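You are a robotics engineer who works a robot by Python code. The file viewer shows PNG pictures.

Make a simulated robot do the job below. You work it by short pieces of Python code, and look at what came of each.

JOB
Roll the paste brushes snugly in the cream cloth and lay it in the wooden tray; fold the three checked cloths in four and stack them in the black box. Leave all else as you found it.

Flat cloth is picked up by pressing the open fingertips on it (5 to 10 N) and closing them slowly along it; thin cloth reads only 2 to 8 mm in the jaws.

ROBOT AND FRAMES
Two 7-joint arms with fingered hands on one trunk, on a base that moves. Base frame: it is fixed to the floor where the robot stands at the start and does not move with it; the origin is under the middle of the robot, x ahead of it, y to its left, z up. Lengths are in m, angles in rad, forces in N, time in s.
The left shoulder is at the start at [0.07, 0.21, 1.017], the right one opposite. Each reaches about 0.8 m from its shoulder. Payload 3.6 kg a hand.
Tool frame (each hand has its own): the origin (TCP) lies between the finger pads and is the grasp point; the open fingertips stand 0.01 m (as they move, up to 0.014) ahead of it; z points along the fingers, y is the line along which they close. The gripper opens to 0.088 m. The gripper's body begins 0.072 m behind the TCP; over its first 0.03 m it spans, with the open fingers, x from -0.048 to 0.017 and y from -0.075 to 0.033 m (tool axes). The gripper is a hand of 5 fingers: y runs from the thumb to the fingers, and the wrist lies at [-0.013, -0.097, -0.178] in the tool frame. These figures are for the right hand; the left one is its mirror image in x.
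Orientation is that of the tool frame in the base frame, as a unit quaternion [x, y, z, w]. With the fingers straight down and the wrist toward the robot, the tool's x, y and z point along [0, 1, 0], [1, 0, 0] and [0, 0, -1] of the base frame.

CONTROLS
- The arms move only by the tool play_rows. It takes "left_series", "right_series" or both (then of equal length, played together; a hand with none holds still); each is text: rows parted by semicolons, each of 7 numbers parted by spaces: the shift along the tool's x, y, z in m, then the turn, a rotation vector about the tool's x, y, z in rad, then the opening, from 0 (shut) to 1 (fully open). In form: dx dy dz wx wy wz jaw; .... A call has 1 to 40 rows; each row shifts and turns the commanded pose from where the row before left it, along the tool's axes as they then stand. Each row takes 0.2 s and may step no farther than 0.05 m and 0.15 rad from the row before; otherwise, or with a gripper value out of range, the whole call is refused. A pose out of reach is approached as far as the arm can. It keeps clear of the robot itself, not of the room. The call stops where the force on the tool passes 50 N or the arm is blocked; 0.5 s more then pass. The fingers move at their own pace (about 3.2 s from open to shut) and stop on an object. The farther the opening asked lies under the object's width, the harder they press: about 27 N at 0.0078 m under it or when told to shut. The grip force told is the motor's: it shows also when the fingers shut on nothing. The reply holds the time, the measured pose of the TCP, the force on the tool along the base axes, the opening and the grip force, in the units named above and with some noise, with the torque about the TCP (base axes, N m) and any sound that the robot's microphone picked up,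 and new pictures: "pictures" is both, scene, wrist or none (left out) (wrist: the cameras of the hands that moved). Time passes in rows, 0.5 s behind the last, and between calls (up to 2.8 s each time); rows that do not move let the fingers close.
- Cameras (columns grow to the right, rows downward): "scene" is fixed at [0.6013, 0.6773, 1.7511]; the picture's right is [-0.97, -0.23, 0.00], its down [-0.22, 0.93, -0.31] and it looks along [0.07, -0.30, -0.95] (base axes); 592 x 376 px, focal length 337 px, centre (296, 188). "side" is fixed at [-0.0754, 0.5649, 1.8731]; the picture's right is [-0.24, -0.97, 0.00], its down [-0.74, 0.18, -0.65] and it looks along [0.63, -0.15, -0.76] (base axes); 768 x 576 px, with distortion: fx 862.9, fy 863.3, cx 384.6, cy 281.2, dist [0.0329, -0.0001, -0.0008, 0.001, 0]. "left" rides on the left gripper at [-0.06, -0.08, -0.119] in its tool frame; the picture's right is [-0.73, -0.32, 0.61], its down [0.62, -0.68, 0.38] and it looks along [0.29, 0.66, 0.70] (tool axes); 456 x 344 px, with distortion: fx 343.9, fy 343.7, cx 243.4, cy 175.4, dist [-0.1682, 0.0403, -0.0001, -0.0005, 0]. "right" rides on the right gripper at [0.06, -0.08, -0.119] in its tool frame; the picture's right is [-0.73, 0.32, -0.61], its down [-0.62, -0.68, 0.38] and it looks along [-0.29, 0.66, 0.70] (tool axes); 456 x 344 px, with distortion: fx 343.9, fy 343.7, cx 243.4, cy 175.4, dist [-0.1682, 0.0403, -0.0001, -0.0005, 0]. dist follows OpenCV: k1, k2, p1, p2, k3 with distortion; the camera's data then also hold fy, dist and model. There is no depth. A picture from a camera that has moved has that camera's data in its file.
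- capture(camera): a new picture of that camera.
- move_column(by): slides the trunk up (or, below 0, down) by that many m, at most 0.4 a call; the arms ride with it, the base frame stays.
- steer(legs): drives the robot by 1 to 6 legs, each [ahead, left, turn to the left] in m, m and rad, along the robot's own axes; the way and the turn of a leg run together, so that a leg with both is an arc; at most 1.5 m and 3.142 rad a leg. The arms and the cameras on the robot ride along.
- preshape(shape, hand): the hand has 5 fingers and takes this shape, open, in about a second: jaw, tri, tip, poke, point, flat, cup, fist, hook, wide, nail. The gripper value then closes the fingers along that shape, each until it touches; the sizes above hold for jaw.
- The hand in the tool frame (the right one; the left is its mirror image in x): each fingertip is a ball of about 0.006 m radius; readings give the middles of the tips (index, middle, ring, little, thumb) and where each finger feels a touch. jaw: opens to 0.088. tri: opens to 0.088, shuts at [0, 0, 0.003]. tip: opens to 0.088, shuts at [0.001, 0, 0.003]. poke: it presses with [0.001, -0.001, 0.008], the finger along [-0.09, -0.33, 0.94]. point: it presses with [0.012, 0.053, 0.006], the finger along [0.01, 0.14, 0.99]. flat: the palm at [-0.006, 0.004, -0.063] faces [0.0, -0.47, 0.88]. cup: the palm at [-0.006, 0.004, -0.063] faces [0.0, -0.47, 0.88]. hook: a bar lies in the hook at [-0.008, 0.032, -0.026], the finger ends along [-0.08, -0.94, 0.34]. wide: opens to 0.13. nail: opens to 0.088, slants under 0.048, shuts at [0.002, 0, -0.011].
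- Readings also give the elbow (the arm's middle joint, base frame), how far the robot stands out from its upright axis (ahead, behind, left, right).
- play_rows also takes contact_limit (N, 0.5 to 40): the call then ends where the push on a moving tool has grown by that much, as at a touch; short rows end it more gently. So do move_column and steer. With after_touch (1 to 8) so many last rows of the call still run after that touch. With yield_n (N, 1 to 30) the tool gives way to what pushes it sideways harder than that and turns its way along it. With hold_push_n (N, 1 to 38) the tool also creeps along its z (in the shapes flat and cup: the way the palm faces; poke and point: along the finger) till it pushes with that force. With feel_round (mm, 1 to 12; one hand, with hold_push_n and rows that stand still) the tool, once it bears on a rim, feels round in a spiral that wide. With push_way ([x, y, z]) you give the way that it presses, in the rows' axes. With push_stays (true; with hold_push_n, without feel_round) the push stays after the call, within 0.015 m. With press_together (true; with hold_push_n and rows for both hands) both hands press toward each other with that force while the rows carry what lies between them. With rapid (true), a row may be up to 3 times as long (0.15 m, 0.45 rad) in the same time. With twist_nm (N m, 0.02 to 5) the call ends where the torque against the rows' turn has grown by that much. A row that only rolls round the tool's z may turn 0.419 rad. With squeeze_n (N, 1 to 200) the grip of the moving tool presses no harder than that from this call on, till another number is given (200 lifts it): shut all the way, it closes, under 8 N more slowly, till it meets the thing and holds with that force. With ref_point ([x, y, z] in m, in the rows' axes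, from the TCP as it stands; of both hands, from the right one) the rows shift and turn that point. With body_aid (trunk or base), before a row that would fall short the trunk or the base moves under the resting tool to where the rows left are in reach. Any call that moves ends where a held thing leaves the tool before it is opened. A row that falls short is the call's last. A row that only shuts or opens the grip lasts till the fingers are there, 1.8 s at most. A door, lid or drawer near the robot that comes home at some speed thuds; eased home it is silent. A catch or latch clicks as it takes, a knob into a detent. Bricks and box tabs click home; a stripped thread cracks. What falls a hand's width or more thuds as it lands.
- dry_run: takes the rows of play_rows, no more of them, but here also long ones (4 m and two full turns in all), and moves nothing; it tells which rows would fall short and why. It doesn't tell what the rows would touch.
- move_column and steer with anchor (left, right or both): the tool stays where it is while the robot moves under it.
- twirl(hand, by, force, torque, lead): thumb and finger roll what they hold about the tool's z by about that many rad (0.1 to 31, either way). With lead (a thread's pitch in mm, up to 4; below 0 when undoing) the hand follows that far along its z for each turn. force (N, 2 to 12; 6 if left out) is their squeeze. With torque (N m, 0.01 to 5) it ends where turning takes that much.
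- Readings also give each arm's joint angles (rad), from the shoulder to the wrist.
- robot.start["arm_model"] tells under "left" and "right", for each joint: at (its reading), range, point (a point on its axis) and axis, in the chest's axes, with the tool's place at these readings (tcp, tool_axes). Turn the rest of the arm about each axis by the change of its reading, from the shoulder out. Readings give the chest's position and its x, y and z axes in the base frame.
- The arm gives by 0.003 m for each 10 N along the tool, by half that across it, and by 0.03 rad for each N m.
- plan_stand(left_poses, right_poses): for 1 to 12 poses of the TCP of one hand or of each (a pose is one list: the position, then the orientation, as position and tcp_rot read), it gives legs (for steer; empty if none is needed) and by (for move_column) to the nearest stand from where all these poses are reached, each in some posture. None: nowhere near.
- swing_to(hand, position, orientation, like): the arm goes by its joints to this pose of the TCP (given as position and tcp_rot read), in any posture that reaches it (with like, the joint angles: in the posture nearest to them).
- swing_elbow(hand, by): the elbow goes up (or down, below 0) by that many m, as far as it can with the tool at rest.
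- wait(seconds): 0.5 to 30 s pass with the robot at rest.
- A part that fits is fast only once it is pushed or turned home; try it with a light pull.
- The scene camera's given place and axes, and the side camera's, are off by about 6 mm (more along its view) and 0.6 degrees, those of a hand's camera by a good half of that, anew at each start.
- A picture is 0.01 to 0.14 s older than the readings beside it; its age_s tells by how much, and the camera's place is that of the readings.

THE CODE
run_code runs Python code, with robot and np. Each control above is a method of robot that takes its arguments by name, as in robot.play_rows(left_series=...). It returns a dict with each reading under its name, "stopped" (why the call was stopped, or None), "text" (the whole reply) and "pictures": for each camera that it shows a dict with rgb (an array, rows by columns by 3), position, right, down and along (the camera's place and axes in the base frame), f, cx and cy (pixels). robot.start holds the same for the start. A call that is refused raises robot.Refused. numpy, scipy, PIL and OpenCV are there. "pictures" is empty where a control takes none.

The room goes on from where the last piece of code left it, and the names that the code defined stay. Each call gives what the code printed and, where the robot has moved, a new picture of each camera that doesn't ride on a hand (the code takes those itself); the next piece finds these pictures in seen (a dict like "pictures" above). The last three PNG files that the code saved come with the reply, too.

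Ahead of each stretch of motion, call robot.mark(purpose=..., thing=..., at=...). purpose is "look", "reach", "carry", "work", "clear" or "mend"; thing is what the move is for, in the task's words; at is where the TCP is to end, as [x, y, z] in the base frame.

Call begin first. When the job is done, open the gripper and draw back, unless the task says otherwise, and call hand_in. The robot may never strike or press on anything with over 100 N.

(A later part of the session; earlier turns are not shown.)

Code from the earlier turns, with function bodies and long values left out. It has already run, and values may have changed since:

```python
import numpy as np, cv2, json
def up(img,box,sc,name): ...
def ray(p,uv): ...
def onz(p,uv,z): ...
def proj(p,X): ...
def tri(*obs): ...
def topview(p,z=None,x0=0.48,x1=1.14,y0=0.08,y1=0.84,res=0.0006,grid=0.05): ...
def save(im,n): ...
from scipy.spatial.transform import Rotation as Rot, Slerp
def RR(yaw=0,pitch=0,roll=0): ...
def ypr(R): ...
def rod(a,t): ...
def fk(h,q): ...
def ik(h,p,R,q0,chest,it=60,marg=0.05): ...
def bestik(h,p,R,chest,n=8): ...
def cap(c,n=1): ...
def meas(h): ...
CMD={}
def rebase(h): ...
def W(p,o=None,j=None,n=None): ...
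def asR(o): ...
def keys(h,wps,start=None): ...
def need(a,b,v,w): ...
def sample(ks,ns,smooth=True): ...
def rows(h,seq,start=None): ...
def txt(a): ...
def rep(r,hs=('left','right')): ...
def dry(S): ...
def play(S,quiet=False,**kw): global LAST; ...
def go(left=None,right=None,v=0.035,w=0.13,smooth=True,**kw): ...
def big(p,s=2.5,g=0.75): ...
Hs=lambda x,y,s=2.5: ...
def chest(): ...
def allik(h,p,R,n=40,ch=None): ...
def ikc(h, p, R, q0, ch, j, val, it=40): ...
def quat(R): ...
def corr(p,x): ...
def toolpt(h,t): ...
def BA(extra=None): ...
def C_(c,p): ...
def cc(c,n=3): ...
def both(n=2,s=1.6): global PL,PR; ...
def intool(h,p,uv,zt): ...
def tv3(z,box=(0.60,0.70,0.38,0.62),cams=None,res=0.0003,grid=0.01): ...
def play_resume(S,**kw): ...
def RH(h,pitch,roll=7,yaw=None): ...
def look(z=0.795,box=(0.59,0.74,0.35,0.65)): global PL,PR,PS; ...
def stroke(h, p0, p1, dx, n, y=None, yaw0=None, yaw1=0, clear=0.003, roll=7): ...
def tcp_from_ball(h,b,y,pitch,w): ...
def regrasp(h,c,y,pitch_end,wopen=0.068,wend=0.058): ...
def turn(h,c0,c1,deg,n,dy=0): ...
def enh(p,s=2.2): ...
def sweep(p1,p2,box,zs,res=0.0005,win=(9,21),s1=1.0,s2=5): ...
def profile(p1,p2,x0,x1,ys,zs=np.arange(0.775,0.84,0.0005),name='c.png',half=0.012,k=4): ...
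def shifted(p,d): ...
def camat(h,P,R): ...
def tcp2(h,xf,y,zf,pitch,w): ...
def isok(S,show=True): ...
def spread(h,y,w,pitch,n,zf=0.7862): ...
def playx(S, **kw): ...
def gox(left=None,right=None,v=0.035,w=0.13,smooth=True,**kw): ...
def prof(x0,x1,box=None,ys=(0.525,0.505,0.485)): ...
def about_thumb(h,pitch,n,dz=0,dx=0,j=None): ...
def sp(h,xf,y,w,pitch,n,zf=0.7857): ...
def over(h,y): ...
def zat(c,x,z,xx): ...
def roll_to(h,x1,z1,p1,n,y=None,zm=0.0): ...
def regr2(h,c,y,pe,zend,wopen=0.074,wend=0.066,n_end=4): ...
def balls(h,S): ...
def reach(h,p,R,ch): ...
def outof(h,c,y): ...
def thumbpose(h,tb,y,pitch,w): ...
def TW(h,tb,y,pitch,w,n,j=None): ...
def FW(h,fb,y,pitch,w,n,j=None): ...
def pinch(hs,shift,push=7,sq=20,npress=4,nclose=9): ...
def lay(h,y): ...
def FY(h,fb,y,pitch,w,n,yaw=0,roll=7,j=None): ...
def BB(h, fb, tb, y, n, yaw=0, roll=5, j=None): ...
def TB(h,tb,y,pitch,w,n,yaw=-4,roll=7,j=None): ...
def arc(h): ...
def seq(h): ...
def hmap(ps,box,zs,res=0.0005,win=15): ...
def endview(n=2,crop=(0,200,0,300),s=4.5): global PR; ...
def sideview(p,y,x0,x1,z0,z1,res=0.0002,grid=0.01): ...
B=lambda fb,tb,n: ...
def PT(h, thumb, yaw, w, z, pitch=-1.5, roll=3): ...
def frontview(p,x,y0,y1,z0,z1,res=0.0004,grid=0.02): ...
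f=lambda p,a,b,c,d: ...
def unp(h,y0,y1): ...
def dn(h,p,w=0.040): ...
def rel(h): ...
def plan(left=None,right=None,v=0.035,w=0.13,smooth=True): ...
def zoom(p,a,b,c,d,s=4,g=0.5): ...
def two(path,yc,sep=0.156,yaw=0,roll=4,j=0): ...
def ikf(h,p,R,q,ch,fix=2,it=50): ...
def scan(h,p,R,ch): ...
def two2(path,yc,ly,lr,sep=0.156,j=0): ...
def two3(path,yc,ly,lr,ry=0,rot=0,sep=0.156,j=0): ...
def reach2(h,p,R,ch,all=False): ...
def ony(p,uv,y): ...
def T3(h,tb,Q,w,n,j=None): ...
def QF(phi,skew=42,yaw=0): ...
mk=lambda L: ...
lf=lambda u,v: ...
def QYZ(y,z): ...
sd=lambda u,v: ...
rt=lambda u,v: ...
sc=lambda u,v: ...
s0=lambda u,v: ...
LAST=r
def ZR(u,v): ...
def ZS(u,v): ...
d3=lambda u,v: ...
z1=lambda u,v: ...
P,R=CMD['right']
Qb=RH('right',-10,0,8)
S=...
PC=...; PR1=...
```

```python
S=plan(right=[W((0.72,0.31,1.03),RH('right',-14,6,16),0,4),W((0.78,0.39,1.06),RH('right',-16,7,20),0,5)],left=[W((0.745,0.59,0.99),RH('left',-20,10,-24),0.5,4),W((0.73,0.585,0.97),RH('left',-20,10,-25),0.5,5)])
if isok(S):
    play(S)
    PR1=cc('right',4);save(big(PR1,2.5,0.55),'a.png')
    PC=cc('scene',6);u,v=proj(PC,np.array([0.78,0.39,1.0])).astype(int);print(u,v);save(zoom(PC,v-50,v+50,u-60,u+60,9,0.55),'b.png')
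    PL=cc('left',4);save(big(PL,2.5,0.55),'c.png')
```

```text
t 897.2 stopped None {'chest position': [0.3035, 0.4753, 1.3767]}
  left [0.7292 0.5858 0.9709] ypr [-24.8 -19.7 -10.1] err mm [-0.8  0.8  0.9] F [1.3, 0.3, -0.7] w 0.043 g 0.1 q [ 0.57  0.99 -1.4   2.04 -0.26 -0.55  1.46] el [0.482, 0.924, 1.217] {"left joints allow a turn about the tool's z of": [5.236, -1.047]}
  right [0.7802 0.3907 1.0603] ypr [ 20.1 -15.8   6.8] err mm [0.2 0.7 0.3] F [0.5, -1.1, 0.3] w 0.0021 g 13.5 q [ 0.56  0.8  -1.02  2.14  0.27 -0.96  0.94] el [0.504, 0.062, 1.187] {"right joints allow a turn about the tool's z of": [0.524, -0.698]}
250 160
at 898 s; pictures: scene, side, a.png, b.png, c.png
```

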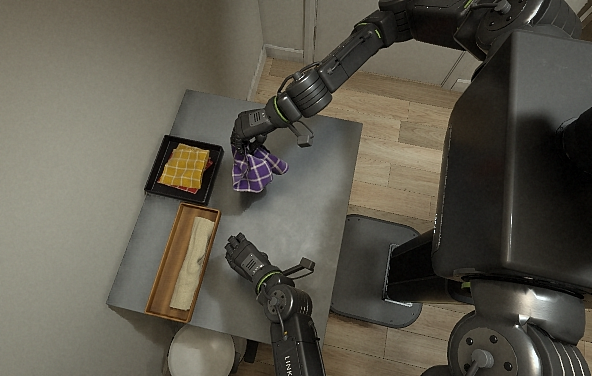

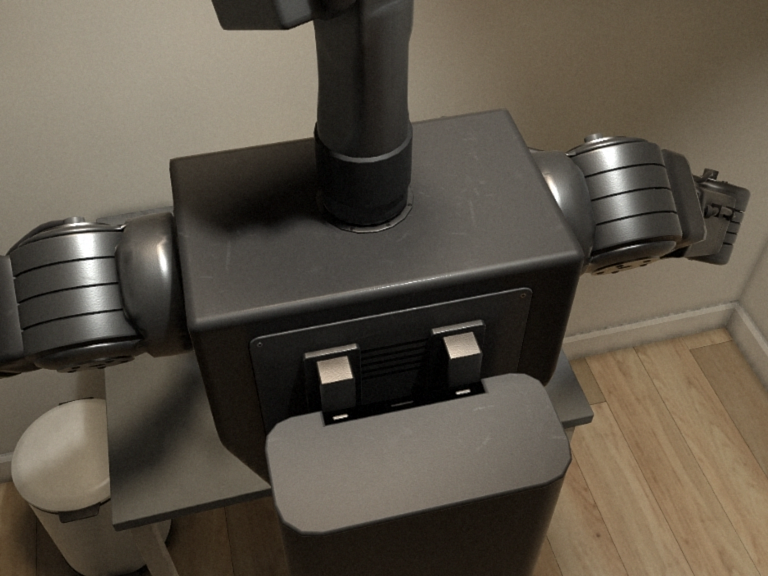

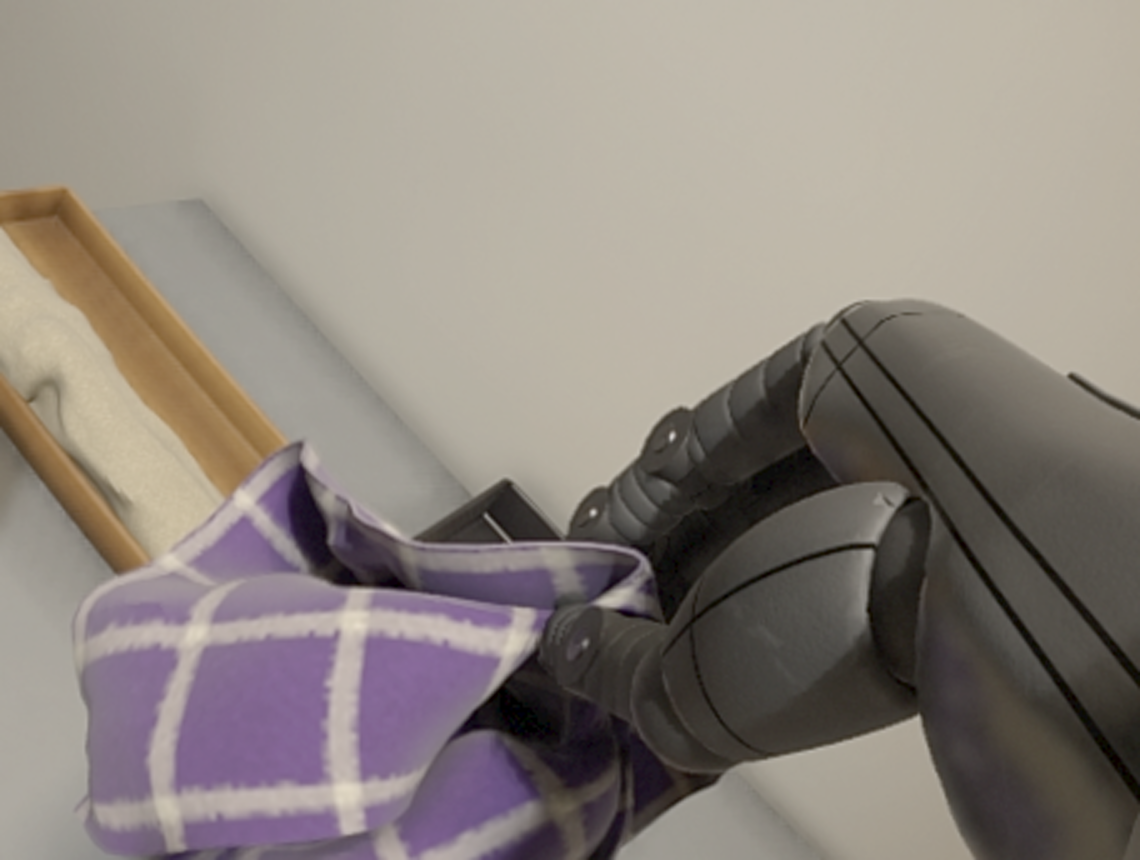

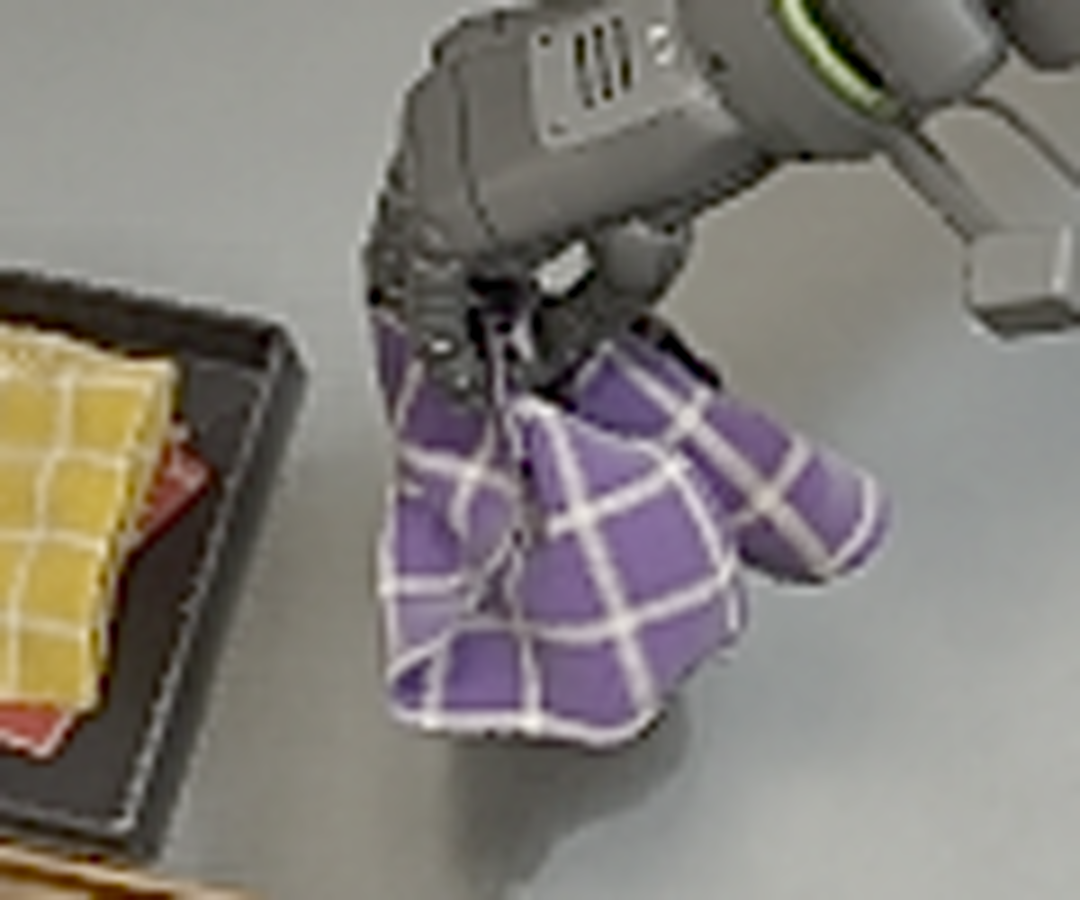

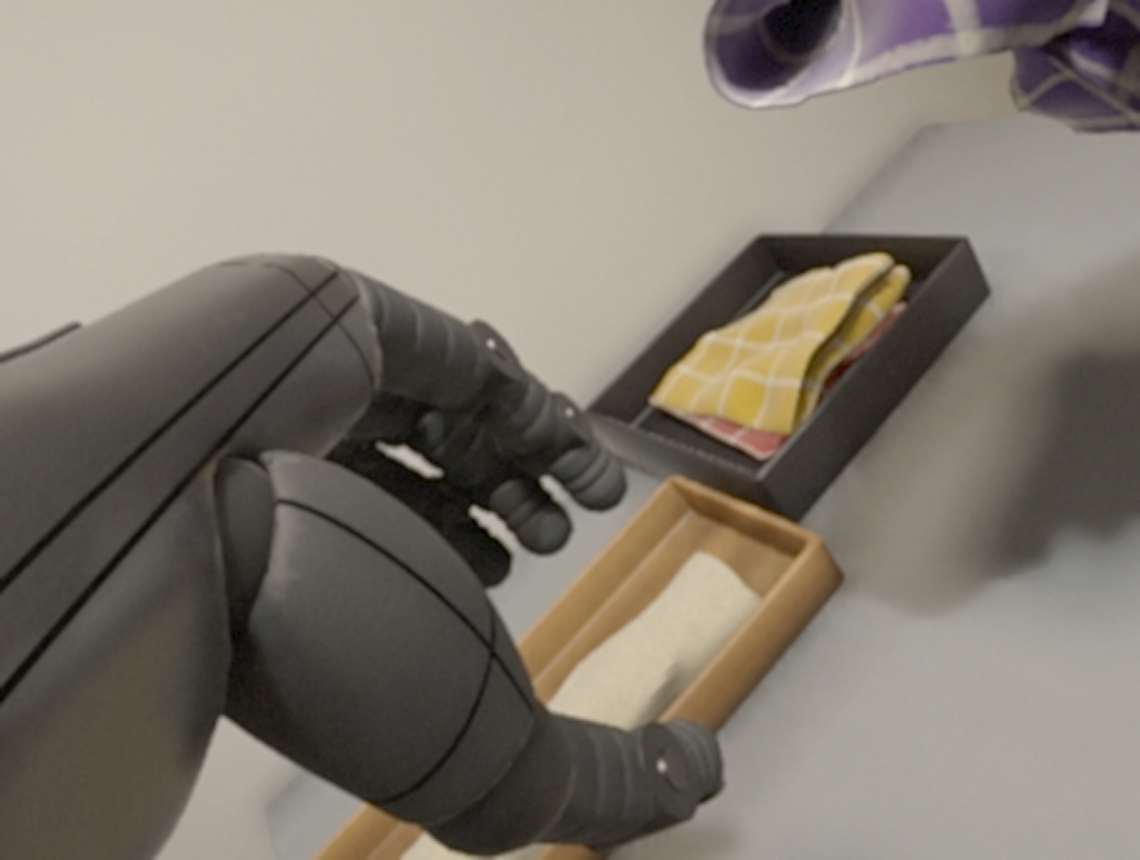

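```python
d25=lambda u,v:(u/2.5,v/2.5)
zs=lambda u,v:(190+u/9,110+v/9)
print('corner',tri((PL,d25(1103,22)),(PR1,d25(76,806))),tri((PL,d25(1103,22)),(PC,zs(725,657))))
print('b5',tri((PL,d25(760,102)),(PR1,d25(248,500))), tri((PC,zs(430,718)),(PR1,d25(248,500))))
print('b6',tri((PL,d25(850,80)),(PC,zs(532,720))))
print('b7',tri((PL,d25(965,42)),(PC,zs(645,712))),tri((PL,d25(965,42)),(PR1,d25(85,645))))
save(zoom(PL,0,70,270,456,7,0.5),'a.png')
save(zoom(PR1,160,344,0,200,6,0.6),'b.png')
```

```text
corner (array([0.7196, 0.4305, 0.9864]), np.float64(0.0018582138092491775)) (array([0.7199, 0.4294, 0.9852]), np.float64(0.0013573067350793535))
b5 (array([0.7903, 0.4663, 0.9983]), np.float64(0.0010592034790472503)) (array([0.7902, 0.4673, 0.9987]), np.float64(0.0009350792800220361))
b6 (array([0.7633, 0.4611, 0.9963]), np.float64(0.0009859403855624904))
b7 (array([0.7353, 0.4528, 0.9966]), np.float64(0.0006379891935302236)) (array([0.7358, 0.4536, 0.9978]), np.float64(0.0018339260148443658))
at 898 s; pictures: a.png, b.png
```

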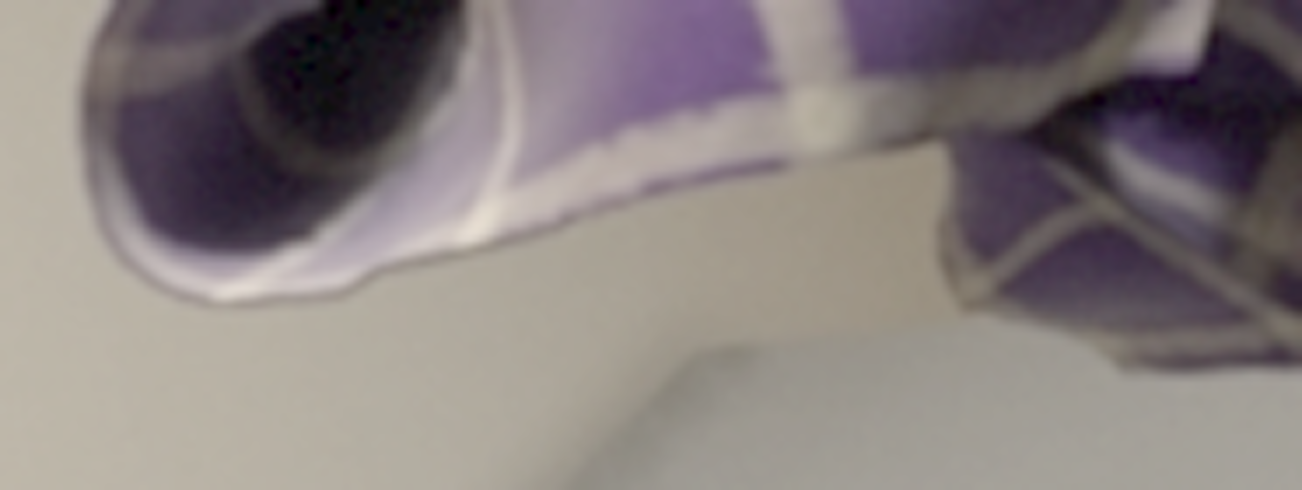

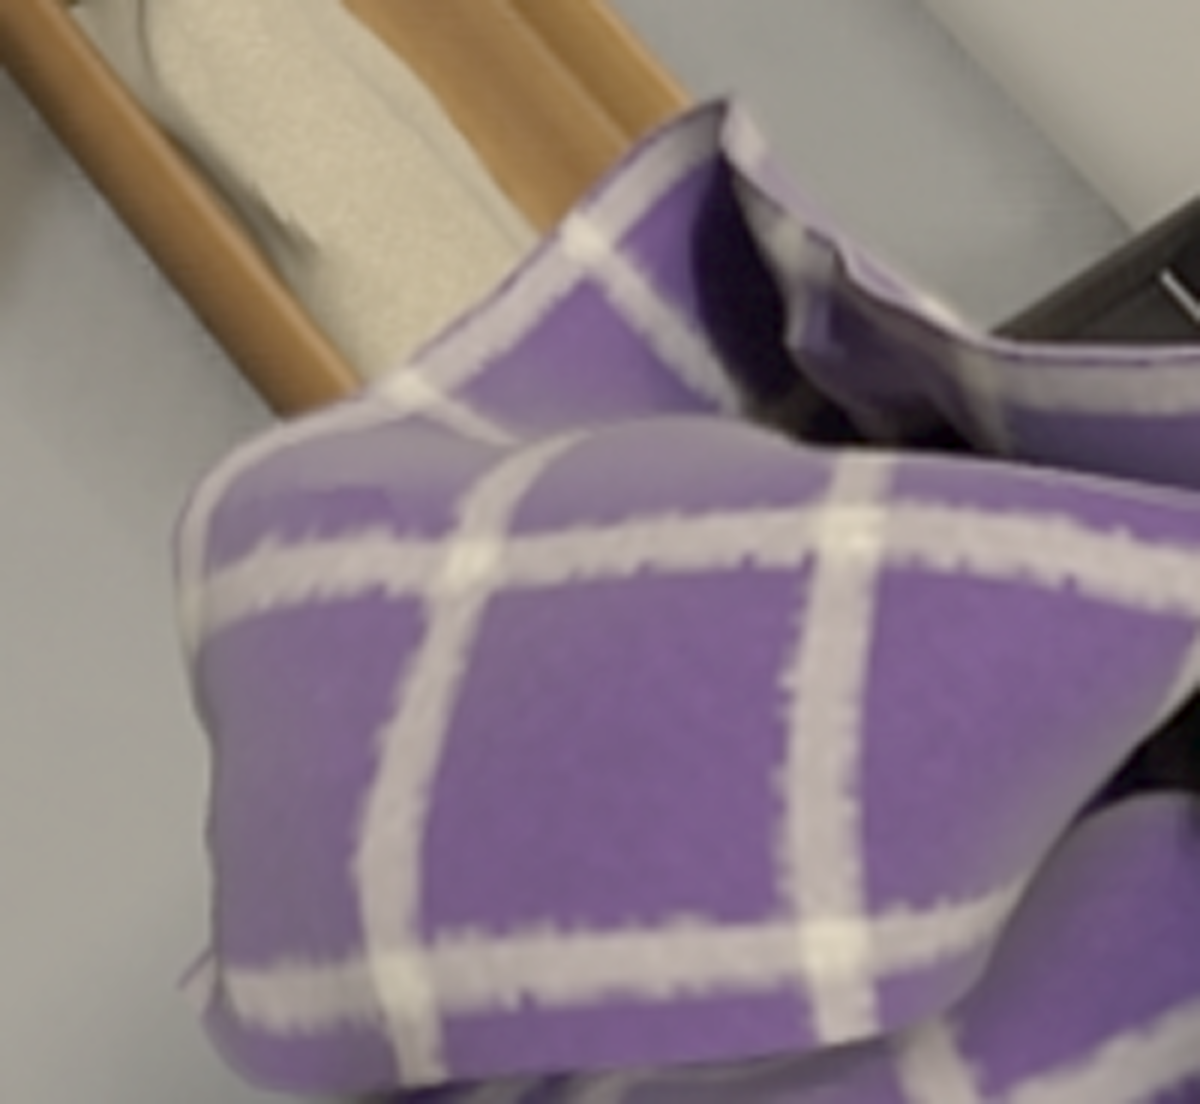

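```python
robot.mark(purpose='reach',thing='purple checked cloth second corner',at=[0.72,0.435,0.99])
for pit,yaw in [(-45,-55),(-55,-55),(-65,-55),(-45,-70),(-60,-70)]:
    Q=RH('left',pit,0,yaw)
    S=plan(left=[W((0.685,0.505,0.995),Q,0.45,8)])
    print(pit,yaw,isok(S),Q[:,1].round(2),Q[:,2].round(2))
```

```text
-45 -55 True [ 0.41 -0.58  0.71] [ 0.41 -0.58 -0.71]
-55 -55 True [ 0.33 -0.47  0.82] [ 0.47 -0.67 -0.57]
-65 -55 True [ 0.24 -0.35  0.91] [ 0.52 -0.74 -0.42]
-45 -70 True [ 0.24 -0.66  0.71] [ 0.24 -0.66 -0.71]
-60 -70 True [ 0.17 -0.47  0.87] [ 0.3  -0.81 -0.5 ]
at 898 s; pictures: scene, side
```

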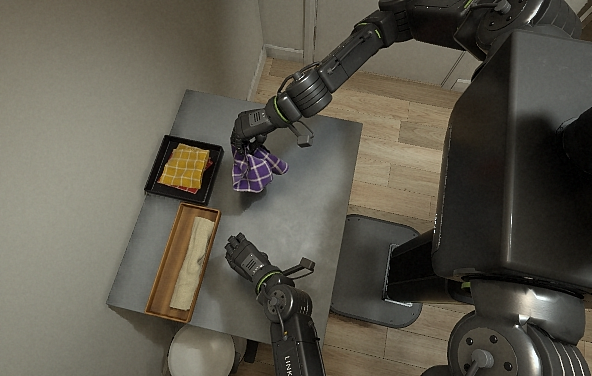

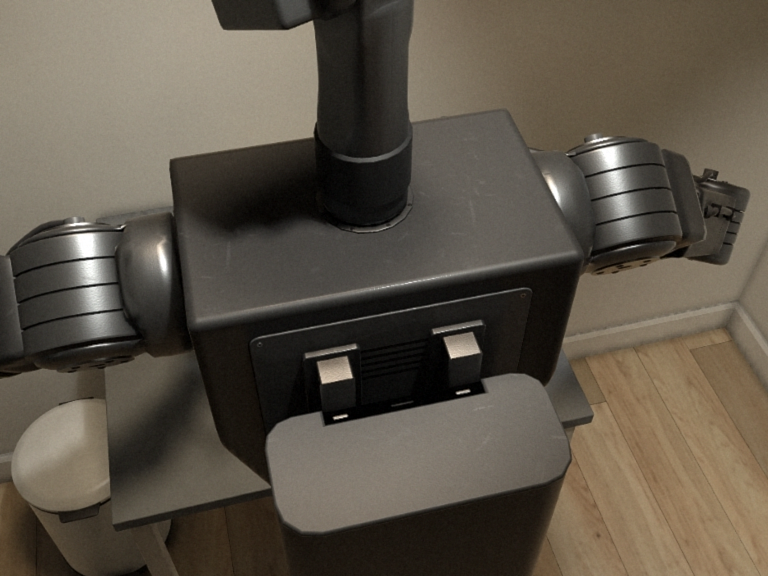

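```python
Q=RH('left',-55,0,-48);p=np.array((0.69,0.503,0.992))
cam=p+Q@np.array([-0.06,-0.08,-0.119]);d=Q.T@(np.array([0.72,0.43,0.986])-cam)
al=d@np.array([0.29,0.66,0.70]);print(cam,243+344*(d@np.array([-0.73,-0.32,0.61]))/al,175+344*(d@np.array([0.62,-0.68,0.38]))/al)
S=plan(left=[W(p,Q,0.45,9)])
if isok(S):
    PLa=PL;play(S)
    PL=cc('left',4);save(big(PL,3,0.55),'a.png')
```

```text
[0.5495 0.5694 0.9947] 322.32155933325265 191.51161716998448
t 900.5 stopped None {'chest position': [0.3032, 0.4751, 1.377]}
  left [0.6889 0.5036 0.9924] ypr [-47.7 -55.1  -0.3] err mm [-1.1  0.6  0.4] F [4.8, 0.3, -2.7] w 0.0403 g 0.1 q [ 0.18  0.79 -1.18  1.84 -2.12 -0.48  2.65] el [0.426, 0.884, 1.149] {"left joints allow a turn about the tool's z of": [2.269, -2.443]}
at 901 s; pictures: scene, side, a.png
```

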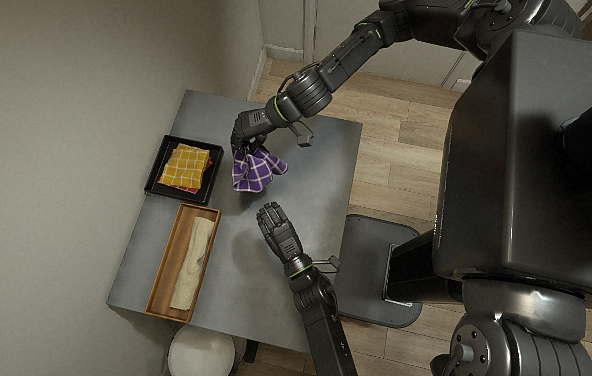

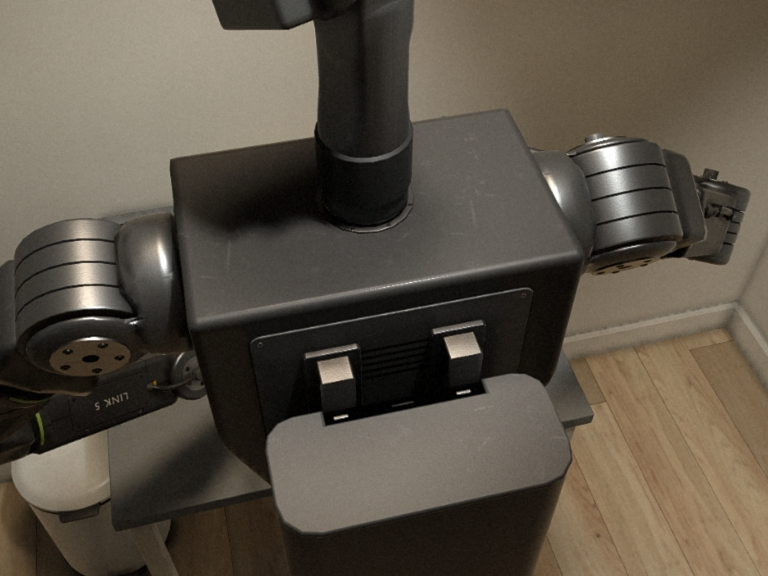

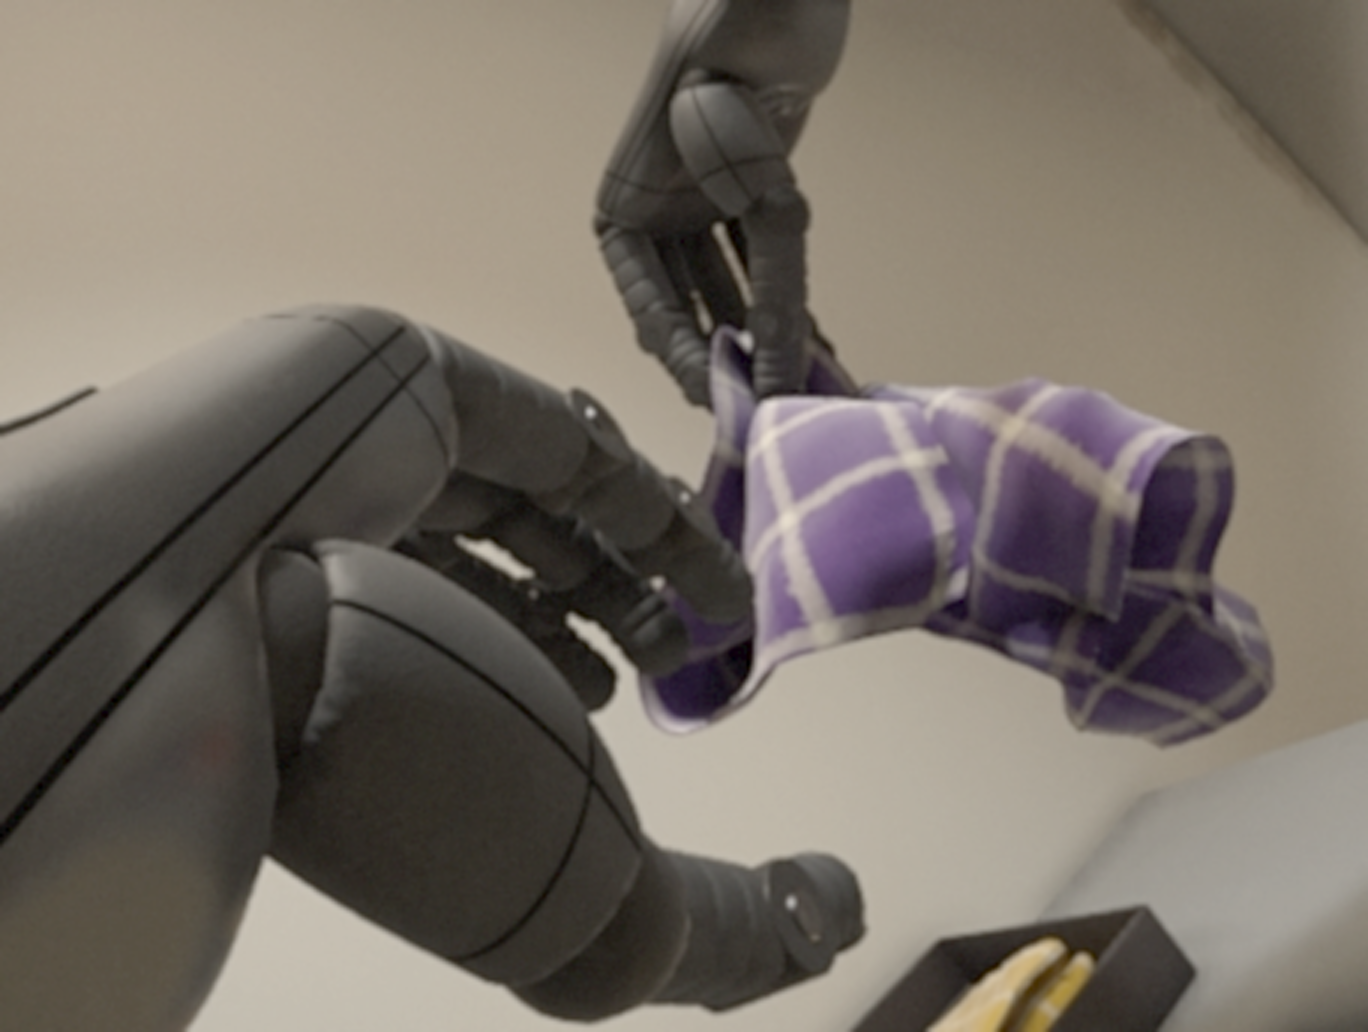

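```python
PL=cc('left',8)
save(zoom(PL,110,260,230,440,6,0.55),'a.png')
PC=cc('scene',8);save(zoom(PC,135,200,225,300,14,0.55),'b.png')
PR1=cc('right',6);save(zoom(PR1,220,344,0,310,4,0.5),'c.png')
r=ray(PL,(1115/3,620/3))
for t in (0.16,0.18,0.2,0.22,0.24):
    X=PL['position']+t*r;print(X,(proj(PC,X)-[225,135])*14,(proj(PR1,X)-[0,220])*4)
```

```text
[0.6665 0.4537 0.9701] [917.2468 894.0617] [-565.1154  645.2788]
[0.6807 0.4399 0.9669] [856.1863 807.5409] [-285.9738  634.3715]
[0.6949 0.4262 0.9638] [796.3359 722.7347] [-78.2371 641.9664]
[0.7091 0.4125 0.9606] [737.6599 639.5926] [ 97.3744 652.8231]
[0.7233 0.3987 0.9574] [680.1241 558.0662] [252.8601 662.1043]
at 901 s; pictures: a.png, b.png, c.png
```

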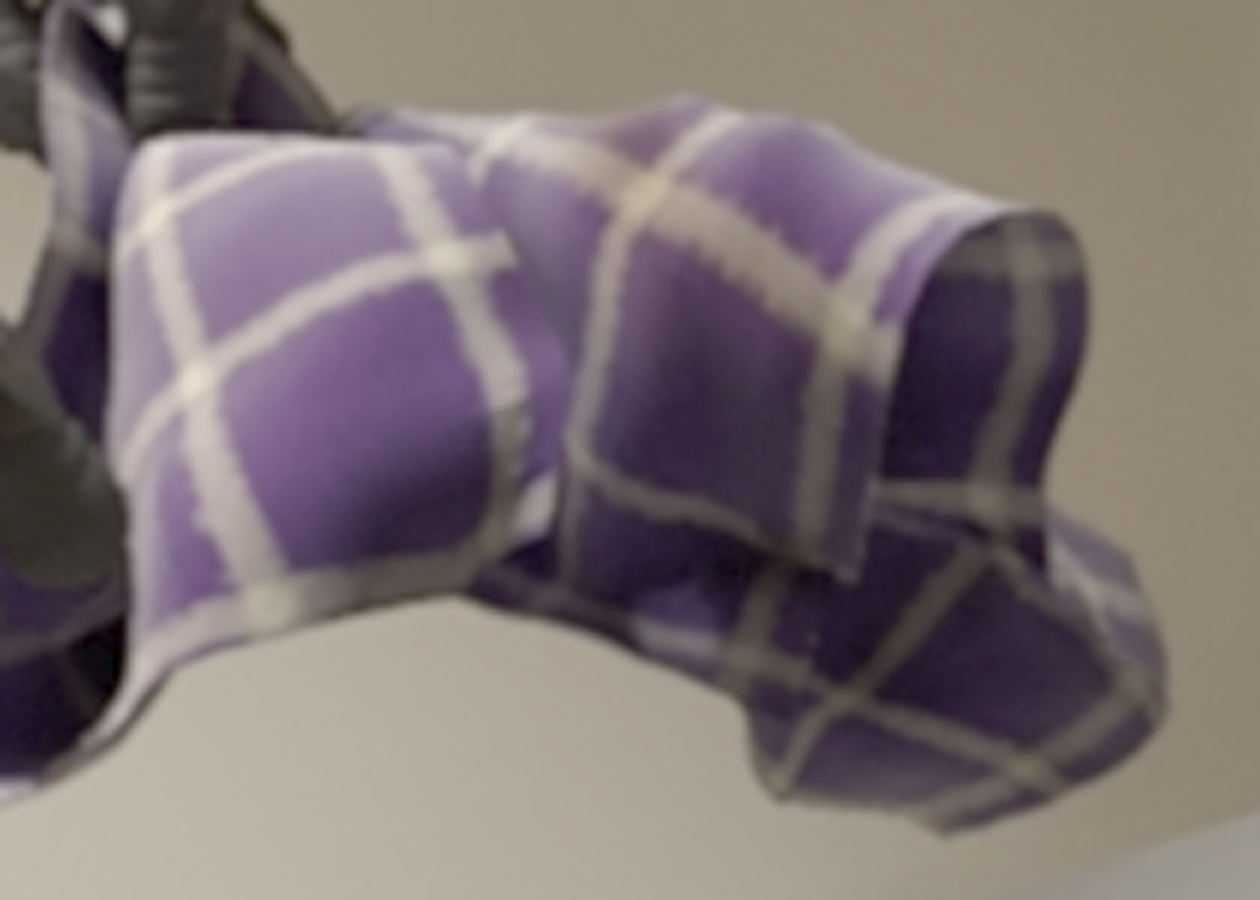

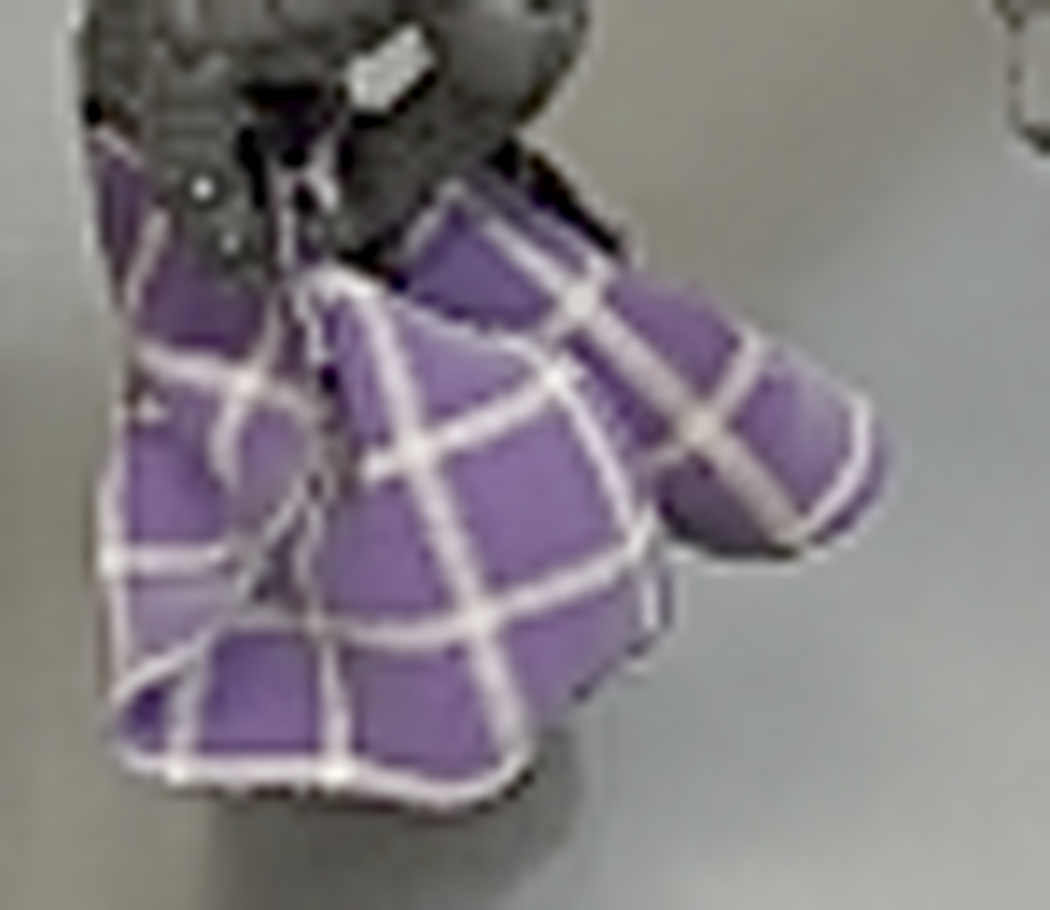

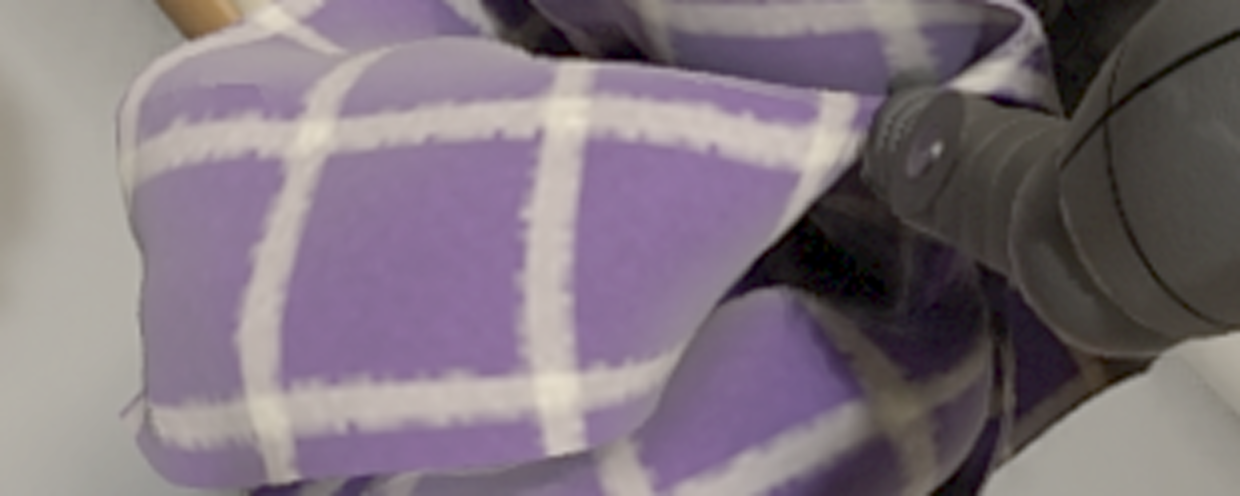

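```python
zl=lambda u,v:(230+u/6,110+v/6);zc=lambda u,v:(225+u/14,135+v/14);zr=lambda u,v:(u/4,220+v/4)
pts={}
pts['c71']=tri((PL,zl(195,385)),(PC,zc(480,625)),(PR1,zr(315,130)))
pts['c72']=tri((PL,zl(155,218)),(PC,zc(415,458)),(PR1,zr(570,115)))
pts['c81']=tri((PL,zl(450,260)),(PC,zc(635,550)),(PR1,zr(272,410)))
pts['b7']=tri((PL,zl(275,605)),(PC,zc(515,755)),(PR1,zr(130,168)))
pts['B']=tri((PL,zl(552,530)),(PR1,zr(122,412)))
pts['b8']=tri((PL,zl(480,560)),(PLa,(270+1060/7,85/7)))
pts['e']=tri((PL,zl(510,400)),(PR1,zr(150,420)))
for k,v in pts.items():print(k,v)
n=np.cross(pts['c81'][0]-pts['b7'][0],pts['B'][0]-pts['c71'][0]);print(n/np.linalg.norm(n))
for pit,yaw in [(-70,-50),(-80,-50),(-88,-50),(-80,-35),(-80,-65)]:
    Q=RH('left',pit,0,yaw)
    S=plan(left=[W((0.70,0.465,0.995),Q,0.45,6),W((0.732,0.432,1.0),Q,0.45,4)])
    print(pit,yaw,isok(S),Q[:,1].round(2),Q[:,2].round(2))
```

```text
c71 (array([0.7438, 0.4386, 1.0201]), np.float64(0.0016406056871274314))
c72 (array([0.7567, 0.4197, 1.0413]), np.float64(0.0012133950392372874))
c81 (array([0.723 , 0.4171, 1.0125]), np.float64(0.0014177457496822345))
b7 (array([0.736 , 0.4527, 0.9956]), np.float64(0.0011424991398511328))
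B (array([0.7213, 0.4305, 0.9839]), np.float64(0.0011177270120011683))
b8 (array([0.7291, 0.4321, 0.986 ]), np.float64(0.0008418504093893554))
e (array([0.7189, 0.4258, 0.9969]), np.float64(0.0009149923992501944))
[ 0.7918 -0.4723 -0.3872]
-70 -50 True [ 0.22 -0.26  0.94] [ 0.6  -0.72 -0.34]
-80 -50 True [ 0.11 -0.13  0.98] [ 0.63 -0.75 -0.17]
-88 -50 True [ 0.02 -0.03  1.  ] [ 0.64 -0.77 -0.03]
-80 -35 True [ 0.14 -0.1   0.98] [ 0.81 -0.56 -0.17]
-80 -65 True [ 0.07 -0.16  0.98] [ 0.42 -0.89 -0.17]
at 901 s; pictures: scene, side
```

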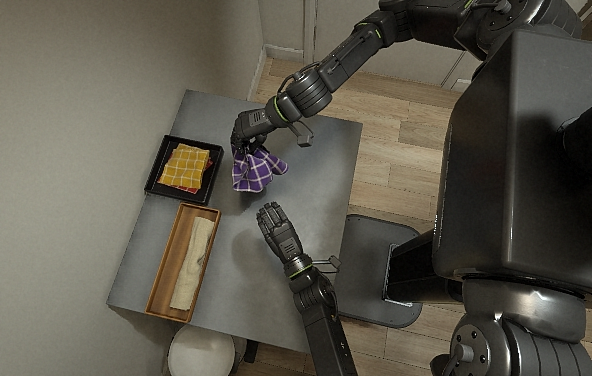

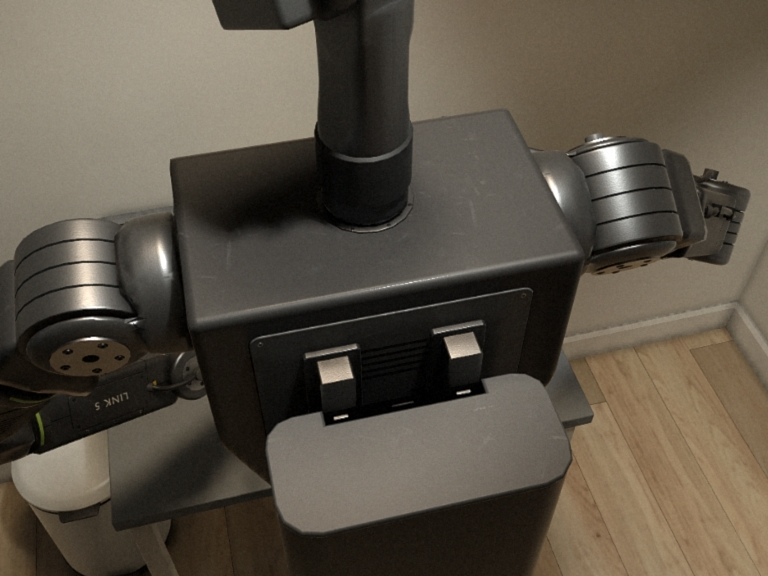

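```python
Pr,Rr=CMD['right']
Qr=Rot.from_rotvec(np.radians(36)*np.array([0.55,0.835,0])).as_matrix()@Rr
print(ypr(Qr),Qr[:,2])
S=plan(right=[W((0.80,0.378,1.065),Qr,0,8)],left=[W((0.677,0.485,1.018),RH('left',-74,0,-43),0.45,8)])
if isok(S):
    play(S);robot.wait(seconds=0.5) if False else None
    PL=cc('left',6);save(big(PL,3,0.55),'a.png')
    PC=cc('scene',8);save(zoom(PC,130,205,210,300,12,0.55),'b.png')
    PR1=cc('right',6);save(big(PR1,2.5,0.55),'c.png')
```

```text
[17.5696  6.5487 35.3434] [-0.2633  0.5234 -0.8104]
t 903.1 stopped None {'chest position': [0.3034, 0.4749, 1.3776]}
  left [0.6763 0.4857 1.0187] ypr [-43.1 -74.    0.1] err mm [-0.7  0.7  0.7] F [6.7, -0.4, -3.9] w 0.0403 g 0.1 q [ 0.15  0.67 -1.24  1.7  -2.29 -0.89  2.7 ] el [0.421, 0.853, 1.124] {"left joints allow a turn about the tool's z of": [2.967, -3.491]}
  right [0.8004 0.3784 1.066 ] ypr [17.3  6.6 35.3] err mm [0.4 0.4 1. ] F [0.7, 1.9, -1.1] w 0.0021 g 13.9 q [ 0.74  0.82 -1.    1.79  1.25 -0.85  0.66] el [0.534, 0.055, 1.222] {"right joints allow a turn about the tool's z of": [2.269, -1.396]}
at 905 s; pictures: scene, side, a.png, b.png, c.png
```

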